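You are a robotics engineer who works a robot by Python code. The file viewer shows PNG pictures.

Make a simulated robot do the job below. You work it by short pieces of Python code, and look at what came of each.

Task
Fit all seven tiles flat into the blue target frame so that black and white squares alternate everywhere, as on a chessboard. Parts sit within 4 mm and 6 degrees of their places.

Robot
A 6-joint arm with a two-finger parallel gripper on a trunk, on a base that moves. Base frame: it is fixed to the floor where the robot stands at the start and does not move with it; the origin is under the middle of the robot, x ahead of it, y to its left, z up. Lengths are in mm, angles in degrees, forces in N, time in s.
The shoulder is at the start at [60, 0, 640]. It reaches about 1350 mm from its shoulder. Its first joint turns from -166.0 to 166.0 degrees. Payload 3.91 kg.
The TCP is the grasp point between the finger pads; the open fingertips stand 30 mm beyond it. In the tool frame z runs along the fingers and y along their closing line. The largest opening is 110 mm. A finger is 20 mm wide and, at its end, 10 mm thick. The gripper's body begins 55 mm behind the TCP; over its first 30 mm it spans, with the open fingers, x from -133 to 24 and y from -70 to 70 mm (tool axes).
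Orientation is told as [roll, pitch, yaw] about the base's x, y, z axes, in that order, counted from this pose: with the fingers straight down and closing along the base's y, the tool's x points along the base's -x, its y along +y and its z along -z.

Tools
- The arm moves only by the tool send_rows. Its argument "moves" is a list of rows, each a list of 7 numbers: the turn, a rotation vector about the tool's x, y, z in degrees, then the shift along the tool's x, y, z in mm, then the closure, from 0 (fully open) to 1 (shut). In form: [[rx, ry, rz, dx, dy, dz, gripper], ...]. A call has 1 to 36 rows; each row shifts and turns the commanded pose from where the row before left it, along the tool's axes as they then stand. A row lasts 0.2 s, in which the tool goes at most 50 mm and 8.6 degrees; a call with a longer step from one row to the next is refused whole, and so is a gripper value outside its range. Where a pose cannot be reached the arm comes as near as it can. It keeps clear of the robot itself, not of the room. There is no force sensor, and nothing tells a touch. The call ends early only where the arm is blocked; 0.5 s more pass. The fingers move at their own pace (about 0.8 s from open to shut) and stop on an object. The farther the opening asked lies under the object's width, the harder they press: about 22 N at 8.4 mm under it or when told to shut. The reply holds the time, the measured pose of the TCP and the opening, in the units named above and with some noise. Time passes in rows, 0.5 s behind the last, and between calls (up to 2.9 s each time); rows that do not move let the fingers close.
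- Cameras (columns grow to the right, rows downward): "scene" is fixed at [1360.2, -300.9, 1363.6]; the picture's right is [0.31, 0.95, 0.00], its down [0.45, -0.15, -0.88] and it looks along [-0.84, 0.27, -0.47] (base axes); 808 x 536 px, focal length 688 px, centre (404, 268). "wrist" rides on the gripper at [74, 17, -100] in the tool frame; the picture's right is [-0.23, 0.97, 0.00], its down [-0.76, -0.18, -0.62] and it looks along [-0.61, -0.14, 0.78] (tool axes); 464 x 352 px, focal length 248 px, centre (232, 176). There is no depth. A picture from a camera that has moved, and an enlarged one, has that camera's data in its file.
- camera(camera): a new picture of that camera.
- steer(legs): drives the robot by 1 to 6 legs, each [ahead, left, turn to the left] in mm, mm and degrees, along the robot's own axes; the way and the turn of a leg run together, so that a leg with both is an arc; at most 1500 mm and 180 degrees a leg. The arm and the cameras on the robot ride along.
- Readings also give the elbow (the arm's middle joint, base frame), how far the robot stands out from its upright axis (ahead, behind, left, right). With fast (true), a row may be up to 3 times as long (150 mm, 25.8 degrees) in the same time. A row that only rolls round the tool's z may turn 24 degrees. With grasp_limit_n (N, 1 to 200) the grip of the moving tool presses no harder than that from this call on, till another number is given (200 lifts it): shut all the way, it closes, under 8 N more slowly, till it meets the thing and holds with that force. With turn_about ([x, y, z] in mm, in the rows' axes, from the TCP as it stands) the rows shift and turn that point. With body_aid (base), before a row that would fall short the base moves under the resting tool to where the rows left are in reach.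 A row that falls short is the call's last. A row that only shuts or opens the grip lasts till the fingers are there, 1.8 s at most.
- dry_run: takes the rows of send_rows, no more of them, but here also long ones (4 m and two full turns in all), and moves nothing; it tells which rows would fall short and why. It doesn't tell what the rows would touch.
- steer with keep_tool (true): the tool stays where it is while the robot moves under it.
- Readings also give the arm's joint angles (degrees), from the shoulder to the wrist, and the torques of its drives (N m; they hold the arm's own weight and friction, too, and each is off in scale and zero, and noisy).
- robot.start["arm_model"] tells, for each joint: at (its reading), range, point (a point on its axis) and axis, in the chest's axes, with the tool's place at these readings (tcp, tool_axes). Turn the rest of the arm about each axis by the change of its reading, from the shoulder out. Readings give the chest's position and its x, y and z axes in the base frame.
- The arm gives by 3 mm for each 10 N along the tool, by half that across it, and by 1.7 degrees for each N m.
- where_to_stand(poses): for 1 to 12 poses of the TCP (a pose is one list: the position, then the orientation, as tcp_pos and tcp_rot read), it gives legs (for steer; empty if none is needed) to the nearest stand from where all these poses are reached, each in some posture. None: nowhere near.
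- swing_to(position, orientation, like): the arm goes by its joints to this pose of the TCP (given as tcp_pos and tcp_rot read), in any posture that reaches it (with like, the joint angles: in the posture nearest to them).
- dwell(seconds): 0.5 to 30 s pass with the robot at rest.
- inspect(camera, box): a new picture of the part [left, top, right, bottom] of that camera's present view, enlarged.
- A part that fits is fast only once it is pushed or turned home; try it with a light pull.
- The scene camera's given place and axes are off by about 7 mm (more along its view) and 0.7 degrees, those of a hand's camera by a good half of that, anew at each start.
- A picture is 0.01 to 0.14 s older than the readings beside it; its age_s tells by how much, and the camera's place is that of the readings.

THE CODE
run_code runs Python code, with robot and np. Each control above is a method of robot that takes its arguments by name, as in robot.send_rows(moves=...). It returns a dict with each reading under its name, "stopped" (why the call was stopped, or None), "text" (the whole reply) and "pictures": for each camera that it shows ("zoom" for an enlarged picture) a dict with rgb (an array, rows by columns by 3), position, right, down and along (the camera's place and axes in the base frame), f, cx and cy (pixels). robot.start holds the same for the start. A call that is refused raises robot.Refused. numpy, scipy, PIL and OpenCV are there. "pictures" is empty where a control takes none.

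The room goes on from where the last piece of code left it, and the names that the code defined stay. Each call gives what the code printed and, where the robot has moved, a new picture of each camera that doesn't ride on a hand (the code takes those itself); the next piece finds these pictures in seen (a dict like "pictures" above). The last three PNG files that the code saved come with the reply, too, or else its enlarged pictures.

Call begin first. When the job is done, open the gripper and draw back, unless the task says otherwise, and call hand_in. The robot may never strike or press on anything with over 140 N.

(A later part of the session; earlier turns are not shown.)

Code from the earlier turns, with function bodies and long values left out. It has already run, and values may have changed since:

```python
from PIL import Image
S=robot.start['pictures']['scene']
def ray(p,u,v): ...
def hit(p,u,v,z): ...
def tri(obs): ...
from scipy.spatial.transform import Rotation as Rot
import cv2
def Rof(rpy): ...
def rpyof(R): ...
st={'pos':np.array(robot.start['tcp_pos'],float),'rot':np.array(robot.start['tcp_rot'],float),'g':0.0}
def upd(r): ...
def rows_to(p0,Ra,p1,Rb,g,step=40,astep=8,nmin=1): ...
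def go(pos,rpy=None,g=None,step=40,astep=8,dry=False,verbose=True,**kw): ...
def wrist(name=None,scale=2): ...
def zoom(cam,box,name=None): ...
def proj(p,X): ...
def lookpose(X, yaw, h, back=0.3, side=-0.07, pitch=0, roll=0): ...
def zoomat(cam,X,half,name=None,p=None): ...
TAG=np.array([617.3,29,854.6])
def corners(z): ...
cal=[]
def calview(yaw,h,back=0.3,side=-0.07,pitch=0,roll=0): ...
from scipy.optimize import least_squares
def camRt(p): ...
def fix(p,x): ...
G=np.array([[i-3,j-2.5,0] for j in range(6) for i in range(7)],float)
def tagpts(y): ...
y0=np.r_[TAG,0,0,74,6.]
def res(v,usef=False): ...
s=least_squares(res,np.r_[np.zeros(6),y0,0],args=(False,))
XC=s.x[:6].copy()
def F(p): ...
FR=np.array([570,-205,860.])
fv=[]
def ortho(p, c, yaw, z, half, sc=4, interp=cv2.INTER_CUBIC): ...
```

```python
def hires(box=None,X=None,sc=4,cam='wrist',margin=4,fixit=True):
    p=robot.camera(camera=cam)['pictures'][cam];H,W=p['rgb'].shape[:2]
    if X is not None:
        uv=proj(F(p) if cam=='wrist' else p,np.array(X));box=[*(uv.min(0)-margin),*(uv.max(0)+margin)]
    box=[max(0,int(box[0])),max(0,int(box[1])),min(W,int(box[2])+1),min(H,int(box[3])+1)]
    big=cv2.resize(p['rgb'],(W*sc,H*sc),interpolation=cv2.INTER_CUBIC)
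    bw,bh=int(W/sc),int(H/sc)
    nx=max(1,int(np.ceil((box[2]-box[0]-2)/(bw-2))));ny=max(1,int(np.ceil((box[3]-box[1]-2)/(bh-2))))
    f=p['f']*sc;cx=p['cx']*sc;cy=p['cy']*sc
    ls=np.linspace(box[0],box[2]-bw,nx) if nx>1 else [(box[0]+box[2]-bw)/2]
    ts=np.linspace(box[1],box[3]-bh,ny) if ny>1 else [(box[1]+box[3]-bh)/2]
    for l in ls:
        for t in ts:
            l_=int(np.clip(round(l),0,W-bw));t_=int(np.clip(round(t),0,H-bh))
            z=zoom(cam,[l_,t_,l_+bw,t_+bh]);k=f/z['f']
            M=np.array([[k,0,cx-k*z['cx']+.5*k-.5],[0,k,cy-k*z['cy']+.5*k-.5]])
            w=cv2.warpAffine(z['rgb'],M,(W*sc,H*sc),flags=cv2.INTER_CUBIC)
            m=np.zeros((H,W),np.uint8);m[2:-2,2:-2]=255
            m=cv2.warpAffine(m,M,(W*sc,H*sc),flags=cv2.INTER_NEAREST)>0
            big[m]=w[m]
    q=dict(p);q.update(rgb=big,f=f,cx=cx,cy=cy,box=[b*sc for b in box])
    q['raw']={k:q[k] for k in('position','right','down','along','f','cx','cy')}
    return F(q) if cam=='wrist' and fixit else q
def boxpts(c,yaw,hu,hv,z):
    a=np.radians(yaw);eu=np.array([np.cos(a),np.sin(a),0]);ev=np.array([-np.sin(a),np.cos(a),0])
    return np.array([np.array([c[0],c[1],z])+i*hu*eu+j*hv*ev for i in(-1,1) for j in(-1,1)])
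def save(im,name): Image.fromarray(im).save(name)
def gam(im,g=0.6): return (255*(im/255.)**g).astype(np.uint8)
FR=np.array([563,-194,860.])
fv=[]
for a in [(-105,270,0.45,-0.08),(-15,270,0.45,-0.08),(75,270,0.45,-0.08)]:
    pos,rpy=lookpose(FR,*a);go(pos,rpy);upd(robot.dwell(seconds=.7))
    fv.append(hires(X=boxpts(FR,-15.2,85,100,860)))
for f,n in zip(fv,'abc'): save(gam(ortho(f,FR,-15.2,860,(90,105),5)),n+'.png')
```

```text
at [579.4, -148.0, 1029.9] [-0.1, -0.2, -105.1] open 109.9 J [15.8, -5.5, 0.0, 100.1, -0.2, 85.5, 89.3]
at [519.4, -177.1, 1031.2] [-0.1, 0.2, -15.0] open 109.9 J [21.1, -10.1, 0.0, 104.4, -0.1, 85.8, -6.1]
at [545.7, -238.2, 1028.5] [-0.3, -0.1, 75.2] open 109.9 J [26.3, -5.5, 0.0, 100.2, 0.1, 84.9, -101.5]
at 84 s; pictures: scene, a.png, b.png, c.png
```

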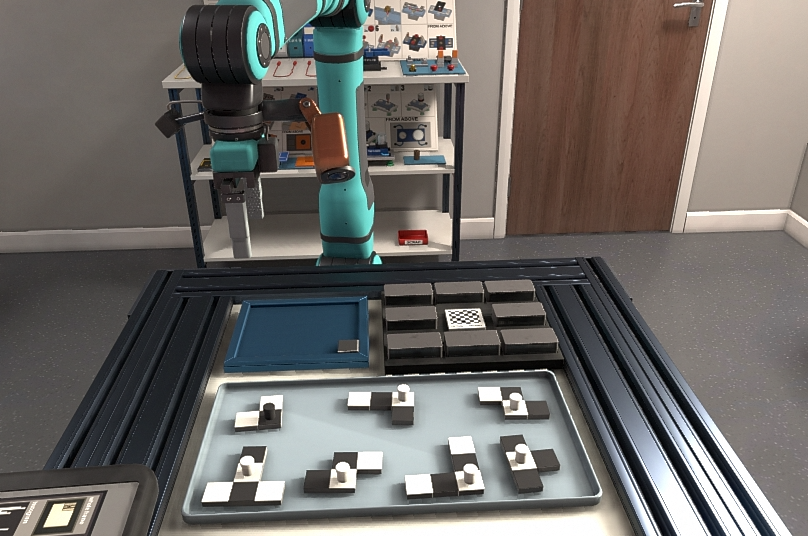

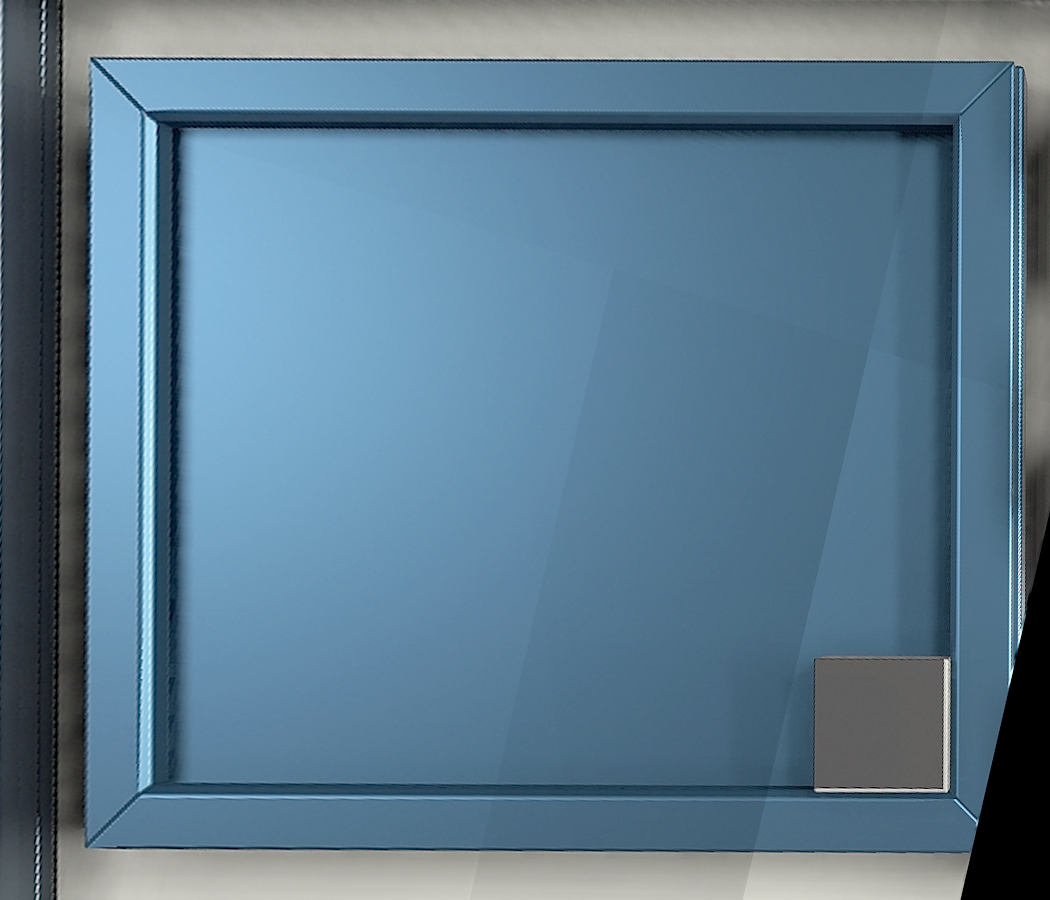

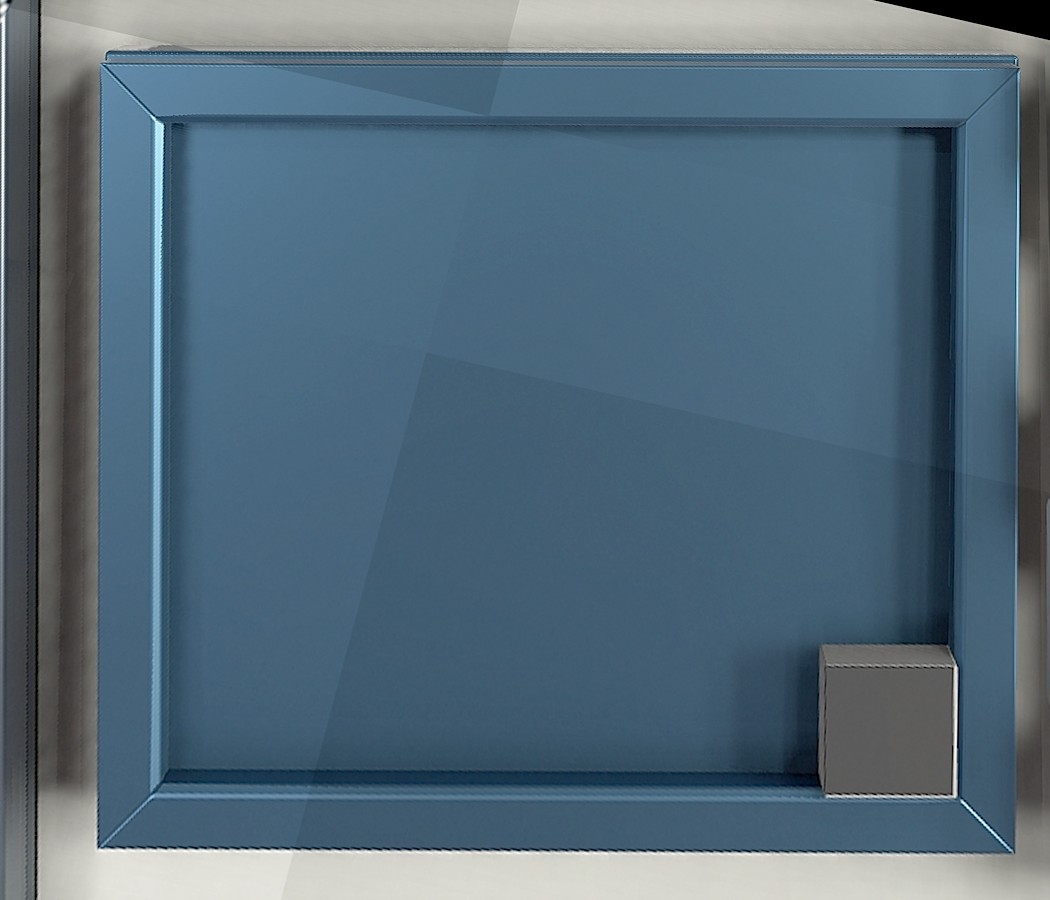

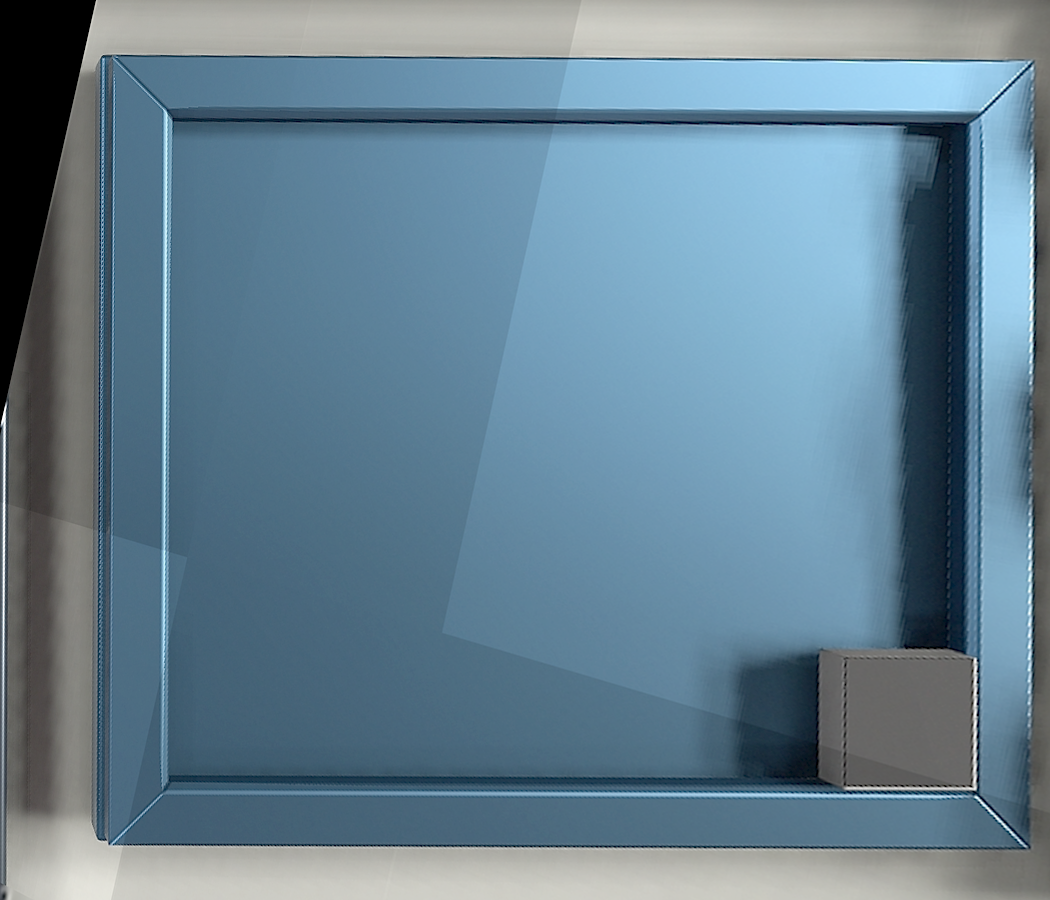

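```python
def o2w(px,py,c,yaw,z,half,sc):
    hu,hv=(half,half) if np.isscalar(half) else half
    a=np.radians(yaw);eu=np.array([np.cos(a),np.sin(a),0]);ev=np.array([-np.sin(a),np.cos(a),0])
    return np.array([c[0],c[1],z])+(py/sc-hu)*eu+(px/sc-hv)*ev
def tri_o(views,pts,*oa):
    obs=[(f,*proj(f,o2w(*q,*oa))[0]) for f,q in zip(views,pts) if q is not None]
    x,e=tri(obs);return x,np.round(e,2)
oa=(FR,-15.2,860,(90,105),5)
feat={'oTL':[(91,58),(102,65),(114,56)],'oTR':[(1014,63),(1018,69),(1033,61)],'oBL':[(86,847),(98,848),(110,844)],'oBR':[None,(1014,852),(1029,848)],
'sTL':[(814,659),(826,665),(845,658)],'sTR':[(944,659),(956,667),(974,659)],'sBL':[(814,788),(825,793),(844,786)],'sBR':[(944,788),(954,794),(972,787)],
'sfloorTL':[None,(822,645),(820,650)],'fBL':[(172,782),(168,770),None]}
P={}
for k,v in feat.items():
    P[k],e=tri_o(fv,v,*oa);print(k,P[k].round(1),e)
for a,b in [('oTL','oTR'),('oBL','oBR'),('oTL','oBL'),('oTR','oBR'),('sTL','sTR'),('sTL','sBL')]:
    d=P[b]-P[a];print(a,b,np.linalg.norm(d).round(2),np.degrees(np.arctan2(d[1],d[0])).round(2))
Z=zoom('scene',[180,360,620,536])
kn={'L3':(163,297),'L4':(410,264),'S4a':(617,279),'T5':(123,396),'S4b':(299,407),'V5':(533,410),'T4':(627,373)}
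for k,(u,v) in kn.items(): print(k,hit(Z,u,v,872).round())
```

```text
oTL [ 466.6 -253.8  864.7] [0.74 0.32 0.44]
oTR [514.8 -79.4 863.8] [0.53 0.46 0.57]
oBL [ 615.8 -295.3  864.2] [1.06 0.75 0.48]
oBR [ 663.2 -121.   864.6] [0.4 0.4]
sTL [ 617.7 -147.2  865.8] [0.97 0.75 0.56]
sTR [ 624.5 -122.8  865.8] [0.78 0.56 0.44]
sBL [ 642.  -153.9  865.7] [1.01 0.75 0.62]
sBR [ 648.8 -129.5  865.4] [0.83 0.62 0.53]
sfloorTL [ 617.4 -146.8  858.5] [0.26 0.26]
fBL [ 608.4 -282.   856.1] [0.32 0.32]
oTL oTR 180.97 74.55
oBL oBR 180.69 74.8
oTL oBL 154.94 -15.55
oTR oBR 154.16 -15.65
sTL sTR 25.38 74.39
sTL sBL 25.2 -15.38
L3 [ 744. -257.  872.]
L4 [ 760. -106.  872.]
S4a [814.  10. 872.]
T5 [ 821. -290.  872.]
S4b [ 859. -201.  872.]
V5 [900. -82. 872.]
T4 [890. -21. 872.]
at 84 s; pictures: 157_zoom.png
```

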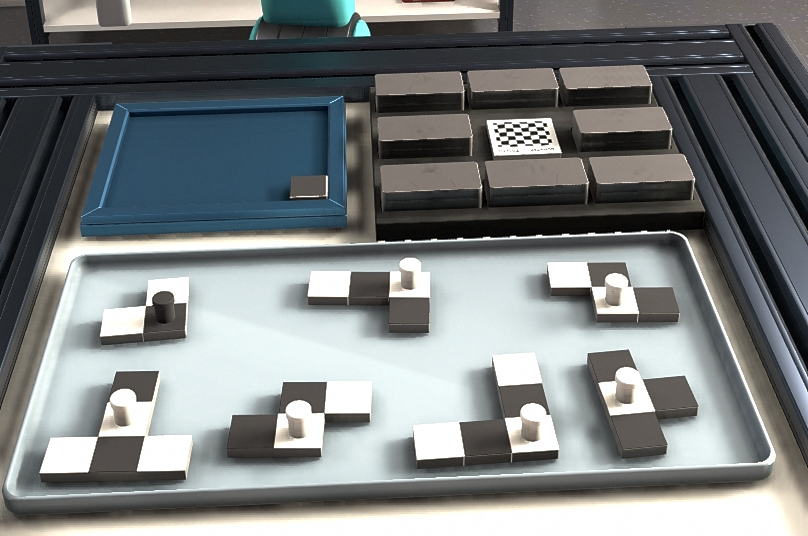

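```python
TR=np.array([815,-135,860.])
tv=[]
for c in [(840,-230,860),(885,-50,860)]:
  pos,rpy=lookpose(c,-15,300,0.55,-0.08);go(pos+[0,0,0],rpy);upd(robot.dwell(seconds=.7))
  tv.append(hires(box=[100,0,340,200]))
for f,n in zip(tv,'ab'): save(ortho(f,TR,-15.4,860,(110,230),3),n+'.png')
```

```text
at [752.7, -202.5, 1060.2] [0.2, 0.6, -15.0] open 109.9 J [16.3, 12.6, 0.0, 76.0, 0.2, 91.8, -1.3]
at [800.0, -17.9, 1061.0] [-0.3, -0.4, -15.4] open 109.9 J [1.3, 14.2, 0.0, 73.7, -0.3, 91.6, 14.1]
at 90 s; pictures: scene, a.png, b.png
```

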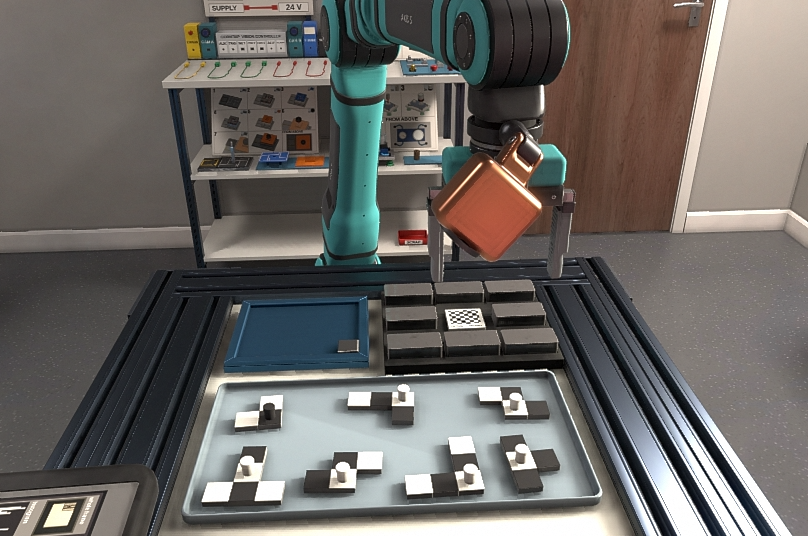

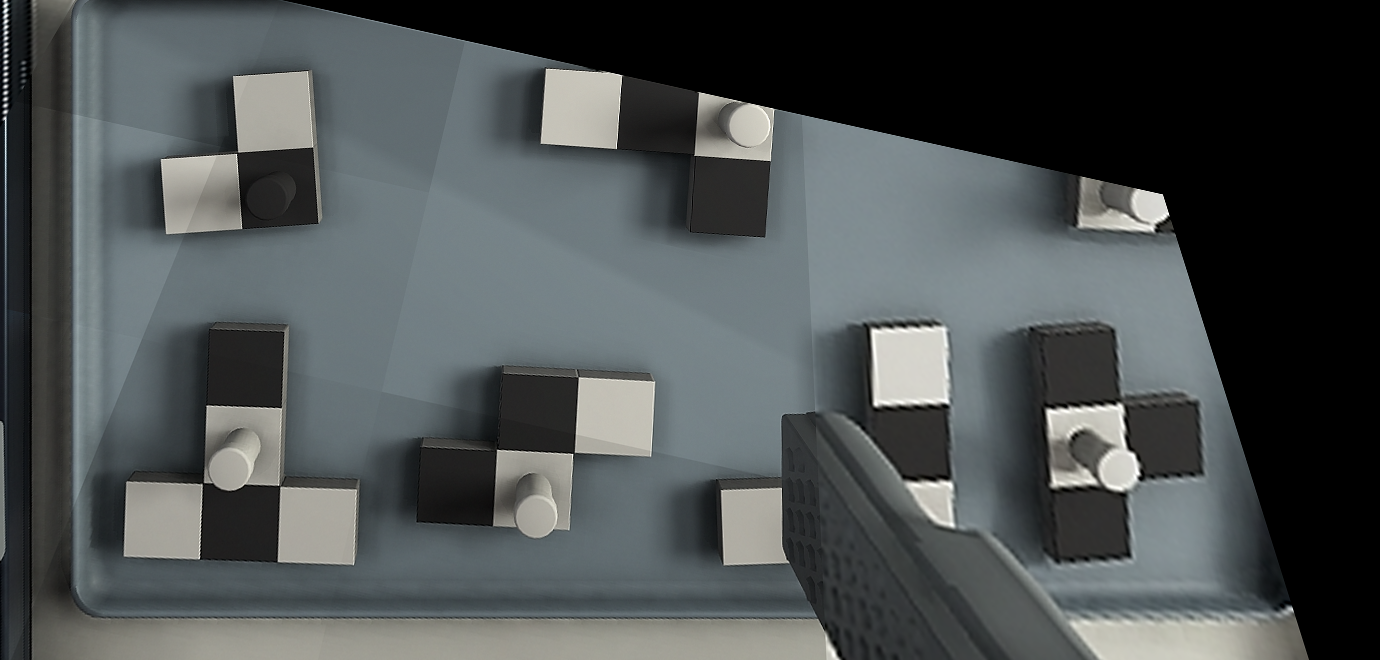

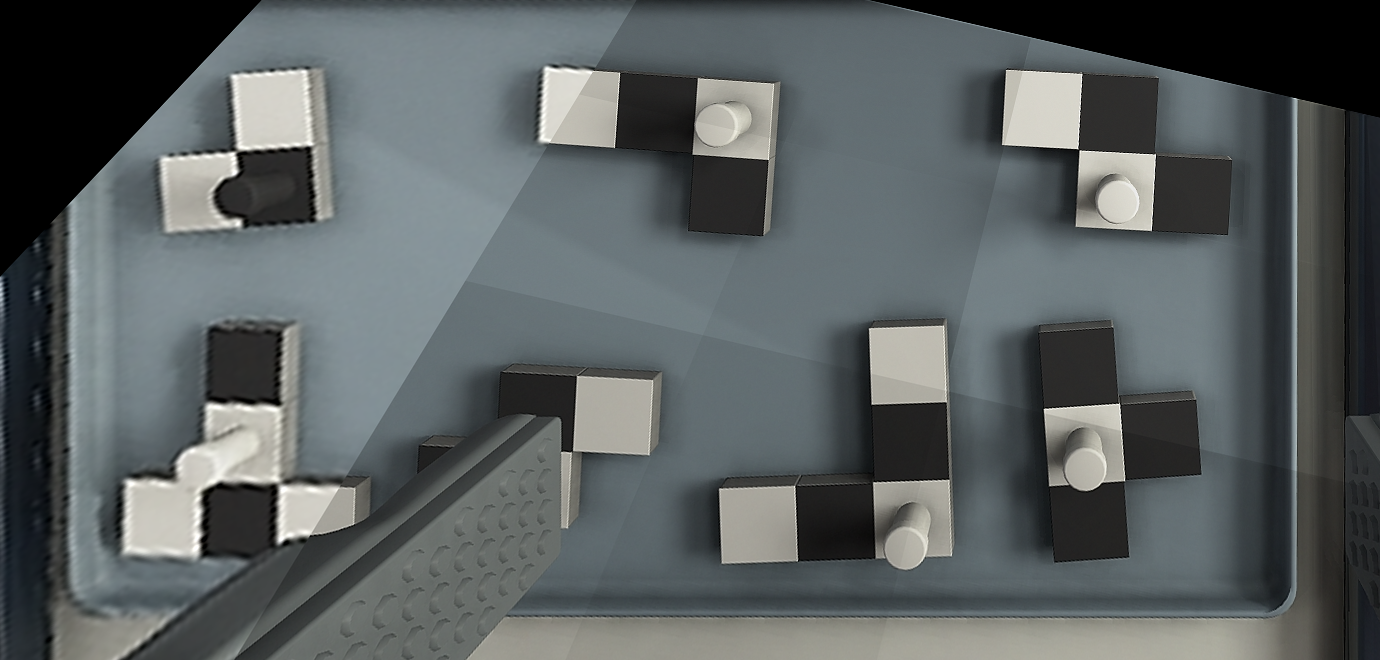

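```python
tiles={'L3':(0,[(0,0),(-1,0),(0,-1)]),'L4':(1,[(0,0),(0,-1),(0,-2),(1,0)]),'Z4':(1,[(0,0),(0,1),(-1,0),(-1,-1)]),
'T5':(1,[(0,0),(-1,0),(1,0),(1,-1),(1,1)]),'S4':(1,[(0,0),(0,-1),(-1,0),(-1,1)]),'V5':(1,[(0,0),(-1,0),(-2,0),(0,-1),(0,-2)]),'T4':(1,[(0,0),(-1,0),(1,0),(0,1)])}
def rot(c,k):
    u,v=c
    for _ in range(k%4): u,v=-v,u
    return u,v
white=lambda r,c:(r+c)%2==0   # (4,5) black
pl={}
for n,(w,cs) in tiles.items():
    pl[n]=[]
    for k in range(4):
        for r in range(5):
            for c in range(6):
                if white(r,c)!=bool(w): continue
                S_=frozenset((r+rot(x,k)[0],c+rot(x,k)[1]) for x in cs)
                if all(0<=a<5 and 0<=b<6 for a,b in S_) and (4,5) not in S_: pl[n].append((k,r,c,S_))
sols=[]
def rec(free,left,cur):
    if not free: sols.append(dict(cur));return
    f=min(free)
    for n in left:
        for k,r,c,S_ in pl[n]:
            if f in S_ and S_<=free: rec(free-S_,left-{n},cur+[(n,(k,r,c,S_))])
rec(frozenset((r,c) for r in range(5) for c in range(6))-{(4,5)},frozenset(tiles),[])
print(len(sols))
for s_ in sols:
    g=[[' ## ']*6 for _ in range(5)]
    for n,(k,r,c,S_) in s_.items():
        for a,b in S_: g[a][b]=' '+n+('*' if (a,b)==(r,c) else ' ')
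    print('\n'.join(''.join(x) for x in g));print({n:v[:3] for n,v in s_.items()})
oa2=(TR,-15.4,860,(110,230),3)
for k,v in {'L4 corner':[(618,148),(615,147)],'L4 c2':[(765,236),(763,235)],'L4 knob':[(745,124),(717,125)],'T4 knob':[(1118,469),(1085,469)],'S4 c':[(652,456),(650,454)],'S4 c2':[(655,381),(653,379)],'S4 floor':[(653,373),(662,372)],'V5':[(723,564),(722,563)]}.items():
    print(k,*tri_o(tv,v,*oa2))
```

```text
1
 V5* V5  V5  S4  S4  T4 
 V5  T5  S4  S4* T4  T4*
 V5  T5  T5* T5  L3  T4 
 L4  T5  Z4  Z4* L3* L3 
 L4* L4  L4  Z4  Z4  ## 
{'V5': (2, 0, 0), 'S4': (0, 1, 3), 'T4': (2, 1, 5), 'T5': (3, 2, 2), 'L3': (3, 3, 4), 'L4': (2, 4, 0), 'Z4': (2, 3, 3)}
L4 corner [ 749.66290468 -142.12904375  861.58897724] [0.18 0.18]
L4 c2 [ 790.91683627 -102.77589407  861.04892542] [0.17 0.17]
L4 knob [ 750.85500883 -102.36041213  874.20086135] [0.03 0.03]
T4 knob [886.26834069 -18.41869253 876.52655925] [0.13 0.13]
S4 c [ 851.21481401 -158.34229633  861.10019272] [0.31 0.31]
S4 c2 [ 827.46889898 -150.76451605  861.09079802] [0.32 0.32]
S4 floor [ 827.53965534 -150.38216892  855.14599717] [0.12 0.12]
V5 [ 892.59690217 -145.12677447  860.53599271] [0.15 0.15]
at 90 s; pictures: none, as the robot has not moved
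```

```python
go([570,-200,1000],[0,0,-15.4])
def step(d,n=1,rv=(0,0,0),**kw):
    R=Rof(st['rot']);dl=R.T@np.array(d,float)/n;rl=R.T@np.array(rv,float)/n
    p0=st['pos'].copy()
    r=upd(robot.send_rows(moves=[[*map(float,rl),*map(float,dl),st['g']]]*n,**kw))
    return r
upd(robot.dwell(seconds=1));p0=st['pos'].copy();cum=np.zeros(3)
for d,n in [((0,0,-2),1)]*5+[((1,0,0),1)]*4+[((-1,0,0),1)]*4+[((0,1,0),1)]*3+[((0,-1,0),1)]*3+[((0,0,-10),5),((0,0,10),5),((0,0,-10),1),((0,0,10),1),((0,0,-10),10),((0,0,0),3),((0,0,0),3)]:
    a=st['pos'].copy();r=step(d,n);cum+=d
    print(r['t'],d,n,'moved',(st['pos']-a).round(1),'err',(st['pos']-p0-cum).round(1),r['tcp_rot'],r['joint angles'])
```

```text
at [569.3, -202.8, 999.2] [-0.1, 0.1, -15.3] open 109.9 J [21.7, -4.7, 0.0, 102.5, -0.1, 82.1, -6.3]
93.3 (0, 0, -2) 1 moved [ 1.2 -0.6 -2.4] err [ 1.2 -0.6 -0.4] [-0.2, 0.2, -15.3] [21.5, -4.7, 0.0, 102.7, -0.2, 82.0, -6.2]
93.9 (0, 0, -2) 1 moved [ 0.3  0.7 -2.3] err [ 1.5  0.1 -0.7] [-0.2, 0.2, -15.3] [21.6, -4.7, 0.0, 102.9, -0.2, 81.8, -6.2]
94.5 (0, 0, -2) 1 moved [ 0.4  0.5 -1.9] err [ 1.9  0.6 -0.6] [-0.2, 0.2, -15.3] [21.5, -4.7, 0.0, 103.2, -0.2, 81.4, -6.1]
95.3 (0, 0, -2) 1 moved [-0.7 -1.6 -1.9] err [ 1.2 -1.  -0.5] [-0.2, 0.2, -15.3] [21.5, -4.6, 0.0, 103.4, -0.2, 81.2, -6.1]
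95.9 (0, 0, -2) 1 moved [-0.7  1.6 -4.2] err [ 0.5  0.6 -2.7] [-0.2, 0.2, -15.3] [21.5, -4.6, 0.0, 103.5, -0.2, 81.0, -6.1]
96.4 (1, 0, 0) 1 moved [1.7 0.7 2. ] err [ 1.2  1.3 -0.7] [-0.2, 0.2, -15.3] [21.4, -4.5, 0.0, 103.4, -0.2, 81.0, -6.0]
96.9 (1, 0, 0) 1 moved [1.8 0.6 0.1] err [ 2.   1.9 -0.6] [-0.2, 0.2, -15.3] [21.4, -4.4, 0.0, 103.2, -0.2, 81.1, -6.0]
97.5 (1, 0, 0) 1 moved [ 0.6 -0.9  0.5] err [ 1.6  1.  -0.1] [-0.2, 0.2, -15.3] [21.3, -4.3, 0.0, 103.2, -0.2, 81.1, -5.9]
98.1 (1, 0, 0) 1 moved [2.4 0.1 1.1] err [3.  1.1 1. ] [-0.2, 0.2, -15.3] [21.3, -4.2, 0.0, 103.0, -0.2, 81.2, -6.0]
98.6 (-1, 0, 0) 1 moved [-1.6 -0.1 -1.2] err [ 2.4  1.  -0.2] [-0.2, 0.2, -15.3] [21.4, -4.3, 0.0, 103.1, -0.2, 81.1, -6.0]
99.2 (-1, 0, 0) 1 moved [-3.7 -0.6  1.3] err [-0.3  0.4  1.1] [-0.2, 0.2, -15.3] [21.4, -4.5, 0.0, 103.2, -0.2, 81.2, -6.0]
99.8 (-1, 0, 0) 1 moved [ 1.8  0.6 -0.6] err [2.5 1.  0.5] [-0.2, 0.2, -15.3] [21.5, -4.5, 0.0, 103.3, -0.2, 81.1, -6.1]
100.3 (-1, 0, 0) 1 moved [-2.2 -0.7 -0.9] err [ 1.3  0.3 -0.4] [-0.2, 0.2, -15.3] [21.5, -4.6, 0.0, 103.4, -0.2, 81.1, -6.1]
100.5 (0, 1, 0) 1 moved [ 0.   0.1 -0.1] err [ 1.3 -0.6 -0.5] [-0.2, 0.2, -15.3] [21.5, -4.6, 0.0, 103.4, -0.2, 81.1, -6.1]
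101.1 (0, 1, 0) 1 moved [0.4 2.  0.7] err [1.7 0.4 0.2] [-0.2, 0.2, -15.3] [21.3, -4.7, 0.0, 103.6, -0.2, 81.1, -5.9]
101.7 (0, 1, 0) 1 moved [0.7 1.3 0.3] err [2.4 0.7 0.5] [-0.2, 0.2, -15.3] [21.2, -4.7, 0.0, 103.5, -0.2, 81.1, -5.8]
102.2 (0, -1, 0) 1 moved [-2.2 -2.9 -0.4] err [ 0.2 -1.2  0.1] [-0.2, 0.2, -15.3] [21.3, -4.7, 0.0, 103.5, -0.2, 81.1, -5.9]
102.9 (0, -1, 0) 1 moved [ 1.4 -0.2 -0.2] err [ 1.6 -0.4 -0.1] [-0.2, 0.2, -15.3] [21.5, -4.6, 0.0, 103.4, -0.2, 81.2, -6.1]
103.2 (0, -1, 0) 1 moved [ 0.1  0.1 -0.4] err [ 1.7  0.7 -0.5] [-0.2, 0.2, -15.3] [21.5, -4.6, 0.0, 103.4, -0.2, 81.2, -6.1]
104.6 (0, 0, -10) 5 moved [ 0.5  0.2 -9.1] err [2.2 0.9 0.4] [-0.2, 0.2, -15.3] [21.4, -4.4, 0.0, 104.2, -0.2, 80.1, -6.0]
106.0 (0, 0, 10) 5 moved [0.8 1.  8.6] err [ 3.   1.9 -1. ] [-0.2, 0.2, -15.3] [21.5, -4.6, 0.0, 103.4, -0.2, 81.1, -6.1]
106.7 (0, 0, -10) 1 moved [ -0.3   0.4 -10.3] err [ 2.7  2.3 -1.3] [-0.2, 0.2, -15.3] [21.4, -4.4, 0.0, 104.3, -0.2, 80.1, -6.0]
107.4 (0, 0, 10) 1 moved [-0.1 -0.9 12.1] err [2.6 1.4 0.8] [-0.2, 0.2, -15.3] [21.5, -4.5, 0.0, 103.4, -0.2, 81.1, -6.1]
109.8 (0, 0, -10) 10 moved [ -0.3  -0.9 -10.7] err [2.3 0.5 0.1] [-0.2, 0.2, -15.3] [21.5, -4.5, 0.0, 104.4, -0.2, 80.0, -6.1]
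110.5 (0, 0, 0) 3 moved [ 0.   0.  -0.1] err [2.3 0.5 0. ] [-0.2, 0.2, -15.3] [21.5, -4.5, 0.0, 104.4, -0.2, 80.0, -6.1]
111.2 (0, 0, 0) 3 moved [0. 0. 0.] err [2.3 0.5 0. ] [-0.2, 0.2, -15.3] [21.5, -4.5, 0.0, 104.4, -0.2, 80.0, -6.1]
at 111 s; pictures: scene
```

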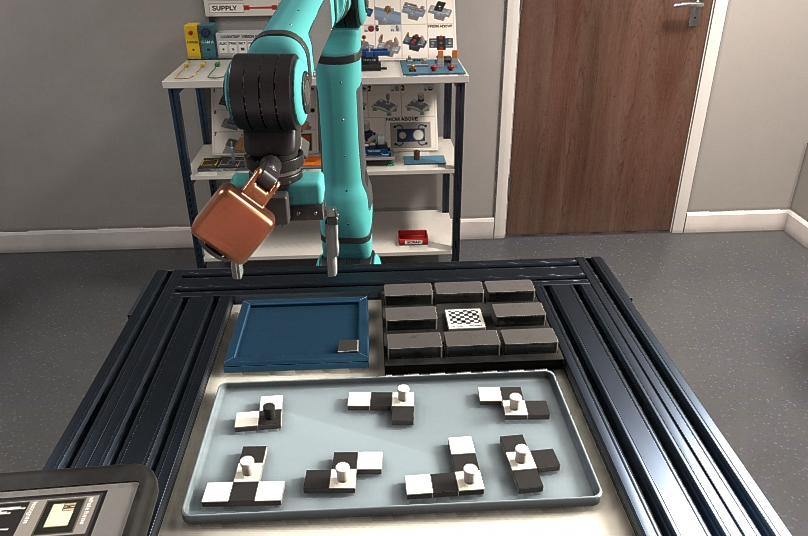

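```python
for c in cal:
    R=Rof(c['r']['tcp_rot']);Rc,t=camRt(c['p'])
    print((R.T@(t-np.array(c['r']['tcp_pos']))).round(2), Rot.from_matrix(R.T@Rc).as_rotvec(degrees=True).round(2))
def tagpose(p=None):
    pass
```

```text
[  72.47   15.9  -100.17] [-27.41 -34.56  98.7 ]
[  72.75   16.97 -100.34] [-27.57 -34.6   98.82]
[ 72.18  16.12 -99.1 ] [-27.44 -34.54  98.77]
[  72.73   17.82 -100.95] [-27.5  -34.66  98.73]
[ 72.09  17.49 -99.54] [-27.33 -34.64  98.69]
[ 74.28  14.56 -99.45] [-27.65 -34.44  98.76]
[  74.57   15.29 -100.04] [-27.33 -34.59  98.82]
[ 73.14  17.03 -99.12] [-27.4  -34.65  98.66]
[  73.98   15.88 -100.19] [-27.44 -34.4   98.91]
[ 74.6   17.22 -99.31] [-27.49 -34.84  98.59]
[  73.09   18.05 -100.02] [-27.43 -34.54  98.74]
[  73.39   18.11 -100.89] [-27.36 -34.63  98.64]
[  71.15   17.58 -100.31] [-27.24 -34.45  98.68]
[  72.07   16.14 -100.47] [-27.4  -34.64  98.78]
[  74.44   16.2  -100.76] [-27.6  -34.46  98.74]
[  71.48   17.28 -100.22] [-27.34 -34.6   98.72]
[  73.25   16.81 -101.69] [-27.54 -34.75  98.7 ]
[  73.61   15.93 -100.99] [-27.52 -34.5   98.66]
[  73.55   16.67 -100.66] [-27.53 -34.52  98.77]
at 111 s; pictures: none, as the robot has not moved
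```

```python
YT=s.x[6:13].copy();TAGP=tagpts(YT);TAG=YT[:3].copy()
pos,rpy=lookpose(TAG,-15,190,0.5,-0.1);print(pos)
go([pos[0],pos[1],1000],rpy);go(pos,rpy);upd(robot.dwell(seconds=1))
def tagmeas():
    p=wrist();z=zoomat('wrist',TAG,36,None,p);c=corners(z)+.5;q=F(z)
    uv=proj(q,TAGP);idx=[np.argmin(np.linalg.norm(c-u,axis=1)) for u in uv];assert len(set(idx))==42
    c=c[idx]
    return q,c
q0,c0=tagmeas();Rfix=q0
def vispos(q,c):
    def f(t):
        qq=dict(q);qq.update(position=t,right=q0['right'],down=q0['down'],along=q0['along']);return (proj(qq,TAGP)-c).ravel()
    return least_squares(f,q['position']).x
v0=vispos(q0,c0);p0=st['pos'].copy();cum=np.zeros(3)
for d,n in [((0,0,2),1)]*3+[((1,0,0),1)]*3+[((-1,0,0),1)]*3+[((0,.5,0),1)]*3+[((0,-.5,0),1)]*3+[((0,0,10),5),((0,0,-10),5),((0,0,10),1),((0,0,-10),1),((0,0,-2),1),((0,0,-2),1)]:
    r=step(d,n);cum+=d;r=upd(robot.dwell(seconds=.5));q,c=tagmeas()
    dr=Rot.from_matrix(camRt(q)[0]@camRt(q0)[0].T).as_rotvec(degrees=True)
    print(d,n,'tcp',(st['pos']-p0-cum).round(1),'cam',(q['position']-q0['position']-cum).round(1),dr.round(2),'vis',(vispos(q,c)-v0-cum).round(2))
```

```text
[598.80114941  39.12283359 957.17390038]
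at [597.4, 38.4, 997.8] [-0.1, 0.0, -14.9] open 109.9 J [-4.2, -5.6, 0.0, 103.5, -0.2, 82.0, 19.1]
at [600.3, 42.4, 957.3] [0.3, -0.3, -14.9] open 109.9 J [-4.4, -5.0, 0.0, 107.2, 0.1, 77.4, 19.2]
(0, 0, 2) 1 tcp [ 1.8 -0.5  2.7] cam [ 0.9 -1.8  0.6] [-0.01  0.01 -0.05] vis [ 0.28 -0.32  0.69]
(0, 0, 2) 1 tcp [-0.3 -1.8  0.7] cam [-0.3  0.1  0.6] [-0.06 -0.01 -0.04] vis [-0.99 -0.56  0.52]
(0, 0, 2) 1 tcp [ 0.9 -1.  -0.3] cam [-0.5 -0.6  0.8] [-0.07  0.01  0.04] vis [-0.98 -0.12  0.48]
(1, 0, 0) 1 tcp [-0.1 -1.1  1.8] cam [-1.2 -1.4 -0.2] [ 0.   -0.05  0.05] vis [-1.31 -0.99  0.33]
(1, 0, 0) 1 tcp [-0.4 -1.8  1.3] cam [-0.8 -2.4  1.9] [-0.06 -0.06  0.02] vis [-0.57 -0.81  0.94]
(1, 0, 0) 1 tcp [ 0.4 -0.5  2.2] cam [-0.2 -1.4  1.9] [-0.11  0.01 -0.02] vis [-0.62 -0.69  1.79]
(-1, 0, 0) 1 tcp [ 1.1 -1.   2.1] cam [-0.7 -1.   0.2] [-0.13 -0.04  0.09] vis [ 0.06 -1.22  1.73]
(-1, 0, 0) 1 tcp [-2.  -0.4  1.6] cam [-1.  -0.9  1.7] [-0.02  0.06 -0.03] vis [-1.15 -1.15  1.56]
(-1, 0, 0) 1 tcp [-1.2 -1.6  2.7] cam [-0.1 -1.7  2.5] [-0.09 -0.05  0.05] vis [-0.99 -0.84  2.02]
(0, 0.5, 0) 1 tcp [-1.2 -2.1  2.8] cam [-0.1 -2.2  2.5] [-0.08 -0.06  0.04] vis [-0.99 -1.33  2.06]
(0, 0.5, 0) 1 tcp [-1.2 -1.2  3.4] cam [-0.8 -1.2  1.3] [-0.11  0.    0.05] vis [-1.61 -0.87  2.92]
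(0, 0.5, 0) 1 tcp [-1.2 -1.7  3.4] cam [-0.8 -1.7  1.2] [-0.11  0.    0.05] vis [-1.61 -1.38  2.91]
(0, -0.5, 0) 1 tcp [-1.2 -1.2  3.4] cam [-0.8 -1.2  1.3] [-0.11 -0.    0.05] vis [-1.62 -0.88  2.94]
(0, -0.5, 0) 1 tcp [-1.5 -1.2  3.3] cam [-3.  -0.9  3.2] [-0.07  0.05 -0.02] vis [-1.95 -0.9   2.82]
(0, -0.5, 0) 1 tcp [ 0.  -1.7  3.3] cam [ 0.3 -1.6  2.4] [-0.04 -0.06  0.02] vis [-0.22 -1.14  2.55]
(0, 0, 10) 5 tcp [ 0.3 -1.3  1.2] cam [-2.1 -1.1  1.2] [-0.07  0.04  0.05] vis [-1.83 -1.35  1.79]
(0, 0, -10) 5 tcp [ 0.9 -0.4  4.1] cam [-0.  -0.5  2.8] [-0.09 -0.1   0.02] vis [-0.28 -0.55  3.4 ]
(0, 0, 10) 1 tcp [0.8 0.6 3.6] cam [0.2 1.7 2.5] [-0.11  0.    0.14] vis [0.04 0.85 2.76]
(0, 0, -10) 1 tcp [ 0.1 -1.   2.5] cam [-0.4 -0.5  1.8] [-0.09 -0.01 -0.02] vis [-0.57 -0.65  1.93]
(0, 0, -2) 1 tcp [-1.1 -2.2  2.1] cam [-0.3 -1.2  1.3] [-0.06  0.05 -0.07] vis [-0.9  -1.18  1.77]
(0, 0, -2) 1 tcp [-0.4 -0.8  1.2] cam [-1.5  0.5  0.8] [-0.13 -0.03  0.04] vis [-1.87 -0.43  1.66]
at 140 s; pictures: scene, 292_zoom.png, 296_zoom.png, 300_zoom.png
```

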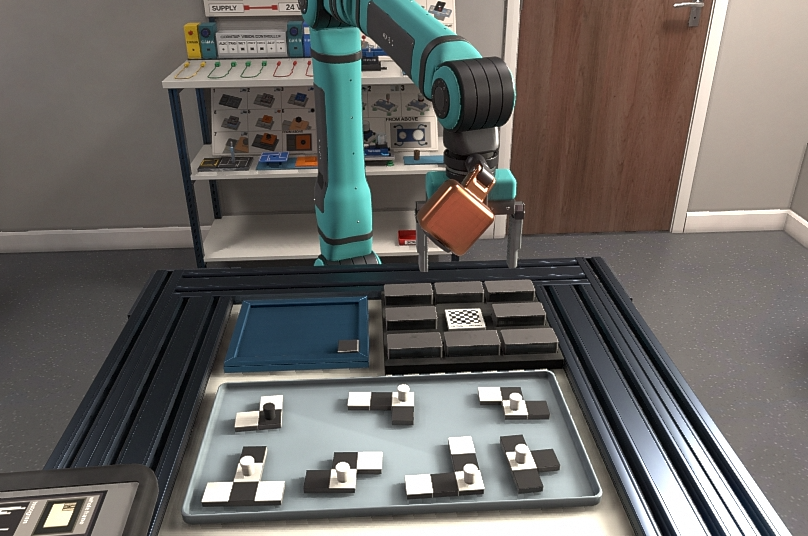

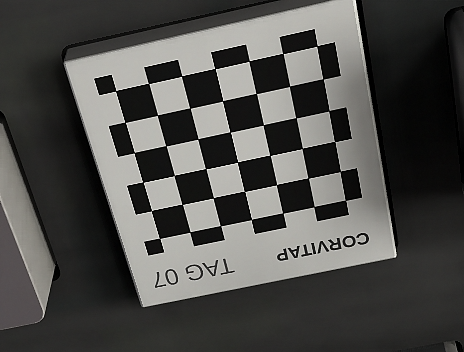

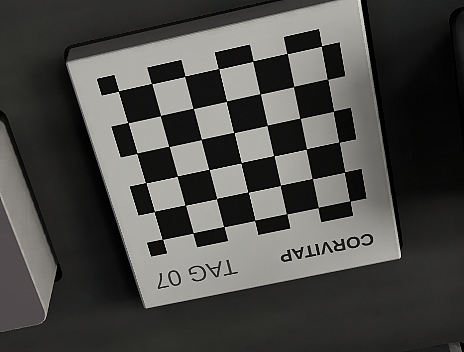

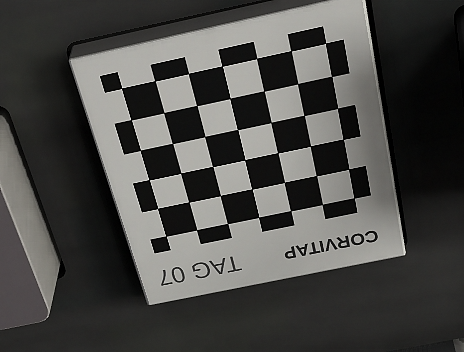

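```python
go([620,0,1100],[0,0,-15],verbose=False)
go([780,-300,1130],[0,0,-45]);pa=F(wrist('a.png'))
go([780,-200,1130],[0,0,-90]);pb=F(wrist('b.png'))
fing={}
for g in (0,0.6,0.8,1.0):
    st['g']=g;r=upd(robot.send_rows(moves=[[0,0,0,0,0,0,g]]));r=upd(robot.dwell(seconds=.7))
    fing[g]=(hires(box=[110,70,380,250]) ,r);print(g,r['opening'])
save(np.vstack([np.hstack([cv2.resize(fing[g][0]['rgb'][280:1000,440:1520],None,fx=.75,fy=.75,interpolation=cv2.INTER_AREA) for g in gs]) for gs in[(0,.6),(.8,1.)]]),'c.png')
```

```text
at [784.2, -301.5, 1129.8] [-0.1, 0.0, -45.5] open 109.9 J [22.7, 20.6, 0.0, 57.3, -0.1, 101.9, 22.8]
at [776.9, -199.9, 1130.1] [0.0, 0.3, -90.0] open 109.9 J [15.7, 16.0, 0.0, 63.8, 0.3, 100.0, 74.4]
0 109.9
0.6 43.9
0.8 21.9
1.0 0.0
at 152 s; pictures: scene, a.png, b.png, c.png
```

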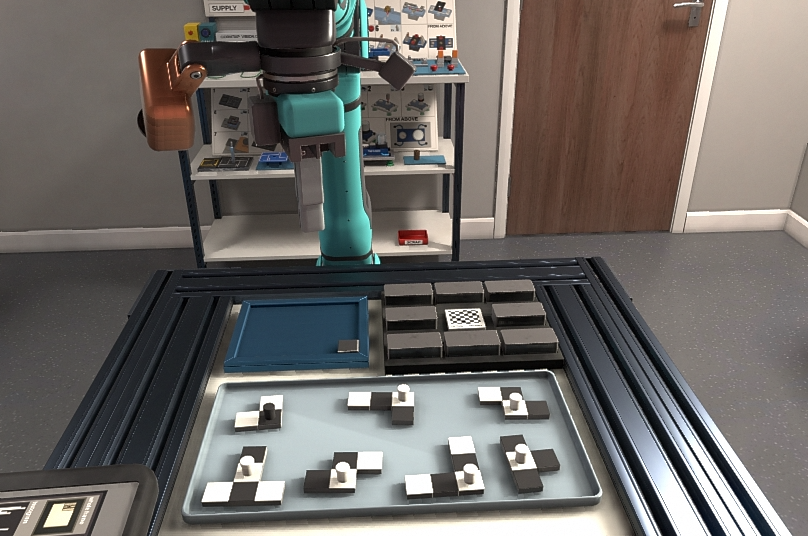

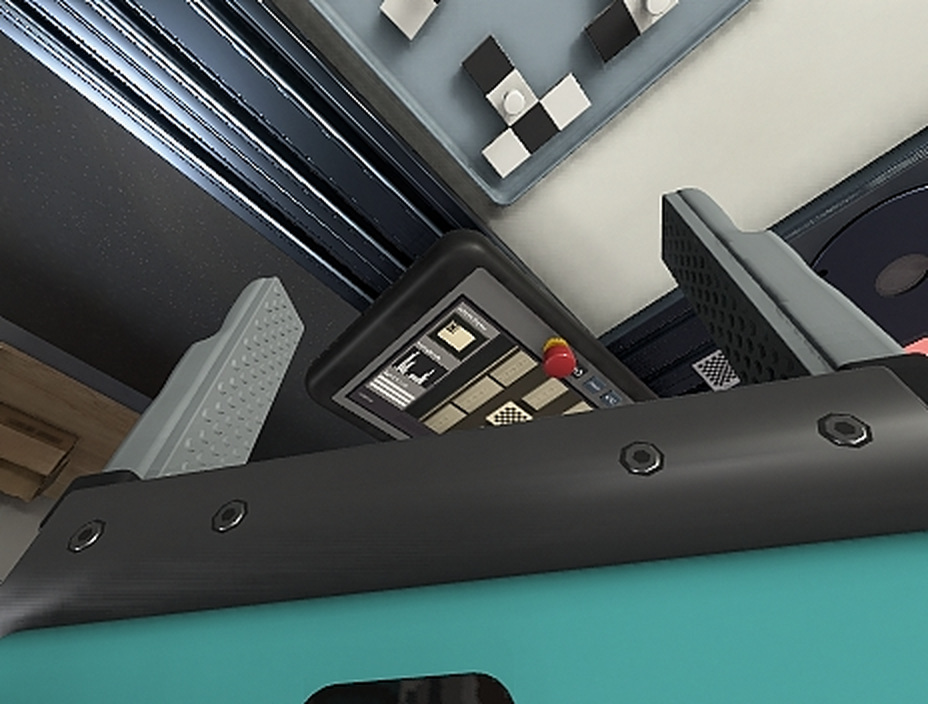

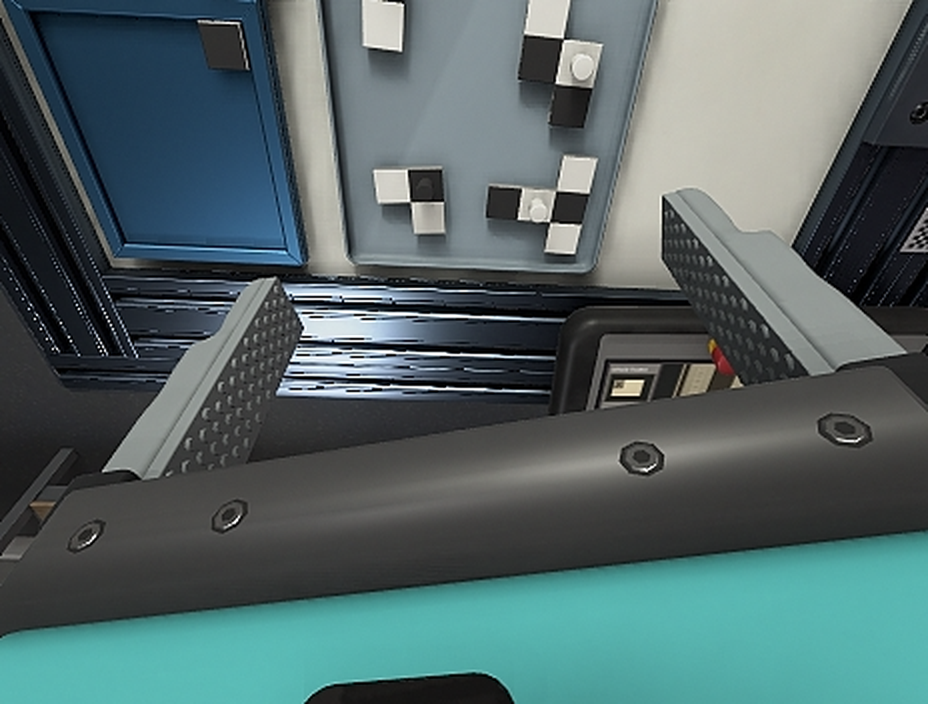

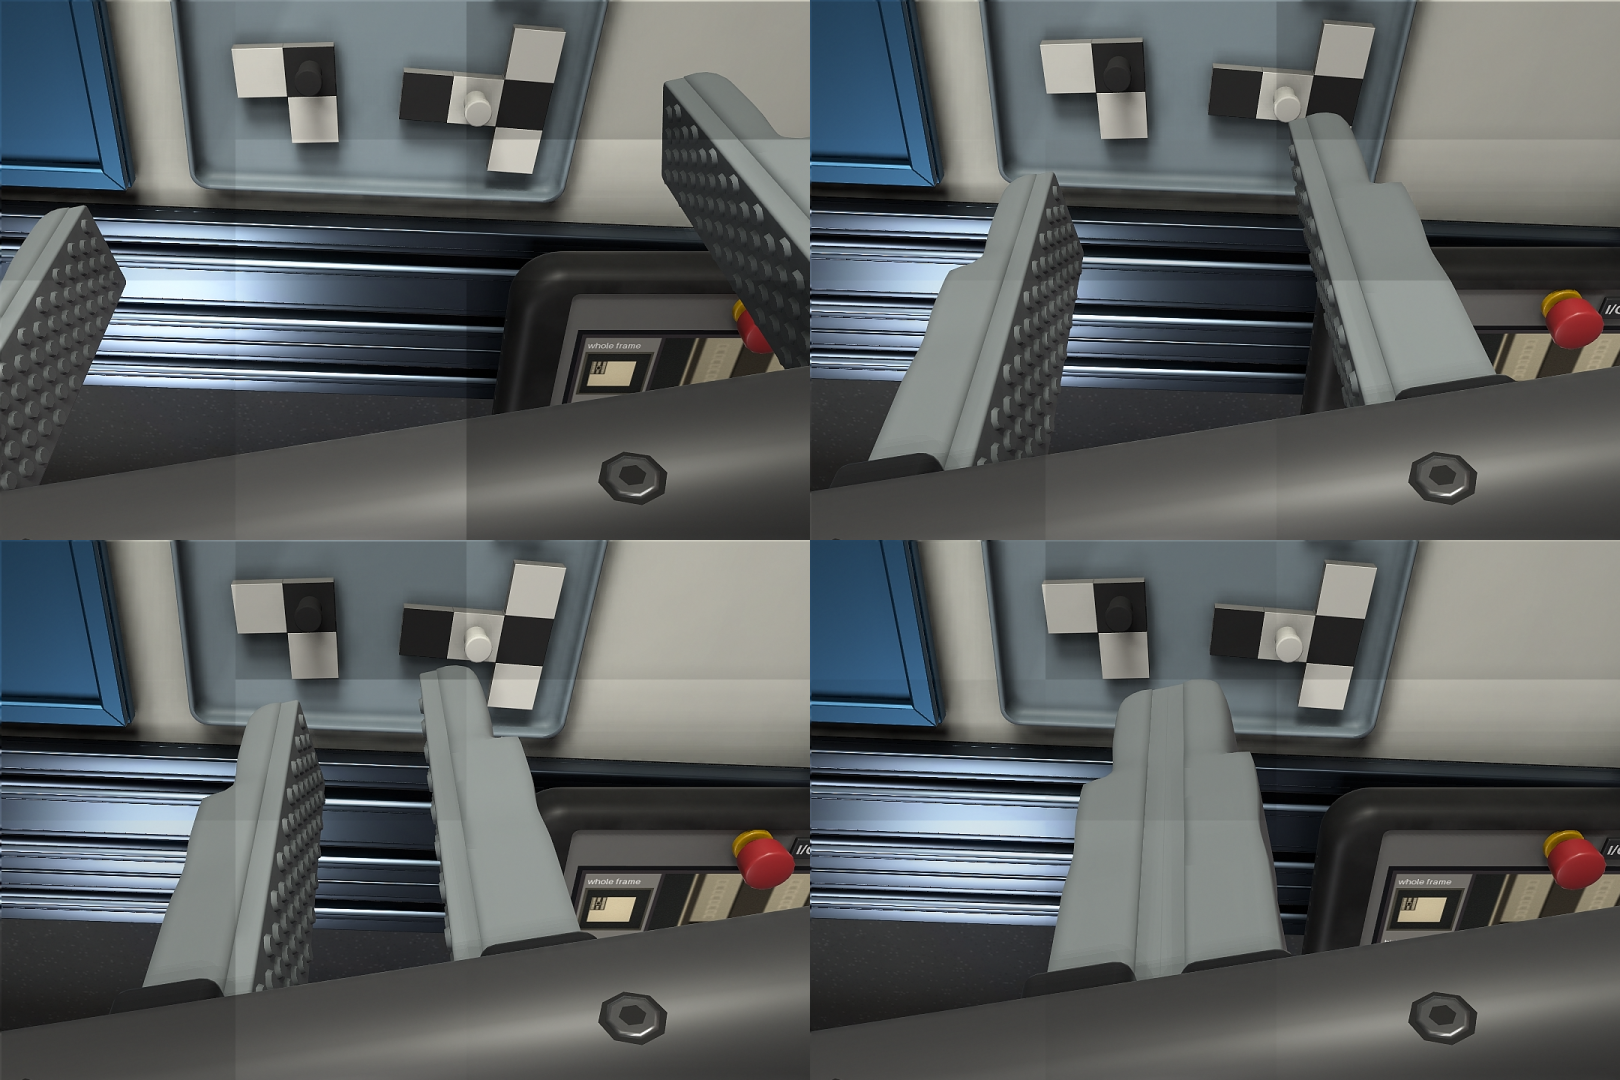

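```python
print('pend corner',tri([(pa,235,117),(pb,284,157)]))
h=fing[0.8][0]
print('estop',tri([(pa,279.5,181),(h,440+765/.75,280+(866-540)/.75)]))
print('screen icon',tri([(pa,229,167.5),(pb,313.5,194.5),(S,60,513)]))
# nominal mount
Ms=[Rot.from_matrix(Rof(c['r']['tcp_rot']).T@camRt(c['p'])[0]) for c in cal]
RM=Rot.concatenate(Ms).mean().as_matrix();print(RM.round(4))
tM=np.mean([Rof(c['r']['tcp_rot']).T@(camRt(c['p'])[1]-np.array(c['r']['tcp_pos'])) for c in cal],0);print(tM)
tM=np.array([73.6,16.8,-100.1])
camtool=dict(position=tM,right=RM[:,0],down=RM[:,1],along=RM[:,2],f=h['f'],cx=h['cx'],cy=h['cy'])
ct=F(camtool);print(ct['position'])
obs=[(109.9,-1,1,85,207),(109.9,-1,-1,125,284),(109.9,1,1,664,84),(109.9,1,-1,663,182),(43.9,-1,1,244,172),(43.9,-1,-1,273,258),(43.9,1,1,477,121),(21.9,-1,1,299,160),(21.9,-1,-1,325,248),(21.9,1,1,420,134)]
def rf(v):
    return np.concatenate([proj(ct,np.array([v[0]+sx*v[3],v[1]+sy*(o/2+v[4]),v[2]]))[0]-[440+u/.75,280+w/.75] for o,sy,sx,u,w in obs])
s2=least_squares(rf,[0,0,30,10,0]);print(s2.x.round(2),s2.fun.round(1))
```

```text
pend corner (array([ 827.81506734, -374.71237262,  892.5841655 ]), [3.686255124080989, 3.6862551240806694])
estop (array([ 942.23592751, -420.11652399,  925.94613667]), [0.07290141937344154, 0.07290141937330503])
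screen icon (array([ 867.60655457, -453.06447937,  903.80058426]), [0.7392189501097526, 2.7782701899670164, 3.4777325405664485])
[[-0.2271 -0.761  -0.6077]
 [ 0.9739 -0.1775 -0.1416]
 [-0.     -0.624   0.7815]]
[  73.09588109   16.68801916 -100.22297589]
[  70.25379817   15.58778411 -103.51499223]
[ 0.26 -0.2  25.39  9.97  0.68] [-1.  -1.   2.2  2.3  0.4 -1.9 -0.7 -1.  -1.5  0.6  1.5 -1.4  1.6  1.7
 -1.2  0.9  0.4 -1.4 -1.4  1.2]
at 152 s; pictures: none, as the robot has not moved
```

```python
st['g']=0.0
VC=np.array([880,-105,861.])
vv=[]
for a in [(-105,200,0.4,-0.08),(-15,200,0.4,-0.08),(75,200,0.4,-0.08)]:
    pos,rpy=lookpose(VC,*a)
    if not vv: go([pos[0],pos[1],1050],rpy)
    go(pos,rpy);upd(robot.dwell(seconds=.7))
    vv.append(hires(X=boxpts(VC,-15.2,50,50,861),sc=5))
oa3=(VC,-17.2,861,50,10)
for f,n in zip(vv,'abc'): save(ortho(f,*oa3),n+'.png')
```

```text
at [880.4, -96.0, 1053.3] [0.0, 0.2, -104.8] open 109.9 J [6.7, 23.6, 0.0, 60.9, 0.1, 95.1, 98.1]
at [882.2, -102.1, 959.3] [0.0, 0.3, -104.8] open 109.9 J [7.1, 22.9, 0.0, 71.8, 0.2, 85.0, 97.7]
at [873.6, -102.6, 960.1] [-0.2, 0.1, -14.9] open 109.9 J [7.1, 22.0, 0.0, 73.3, -0.2, 84.6, 7.7]
at [879.3, -111.9, 960.7] [-0.4, 0.1, 75.2] open 109.9 J [7.8, 22.6, 0.0, 72.1, -0.1, 84.7, -82.8]
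at 163 s; pictures: scene, a.png, b.png, c.png
```

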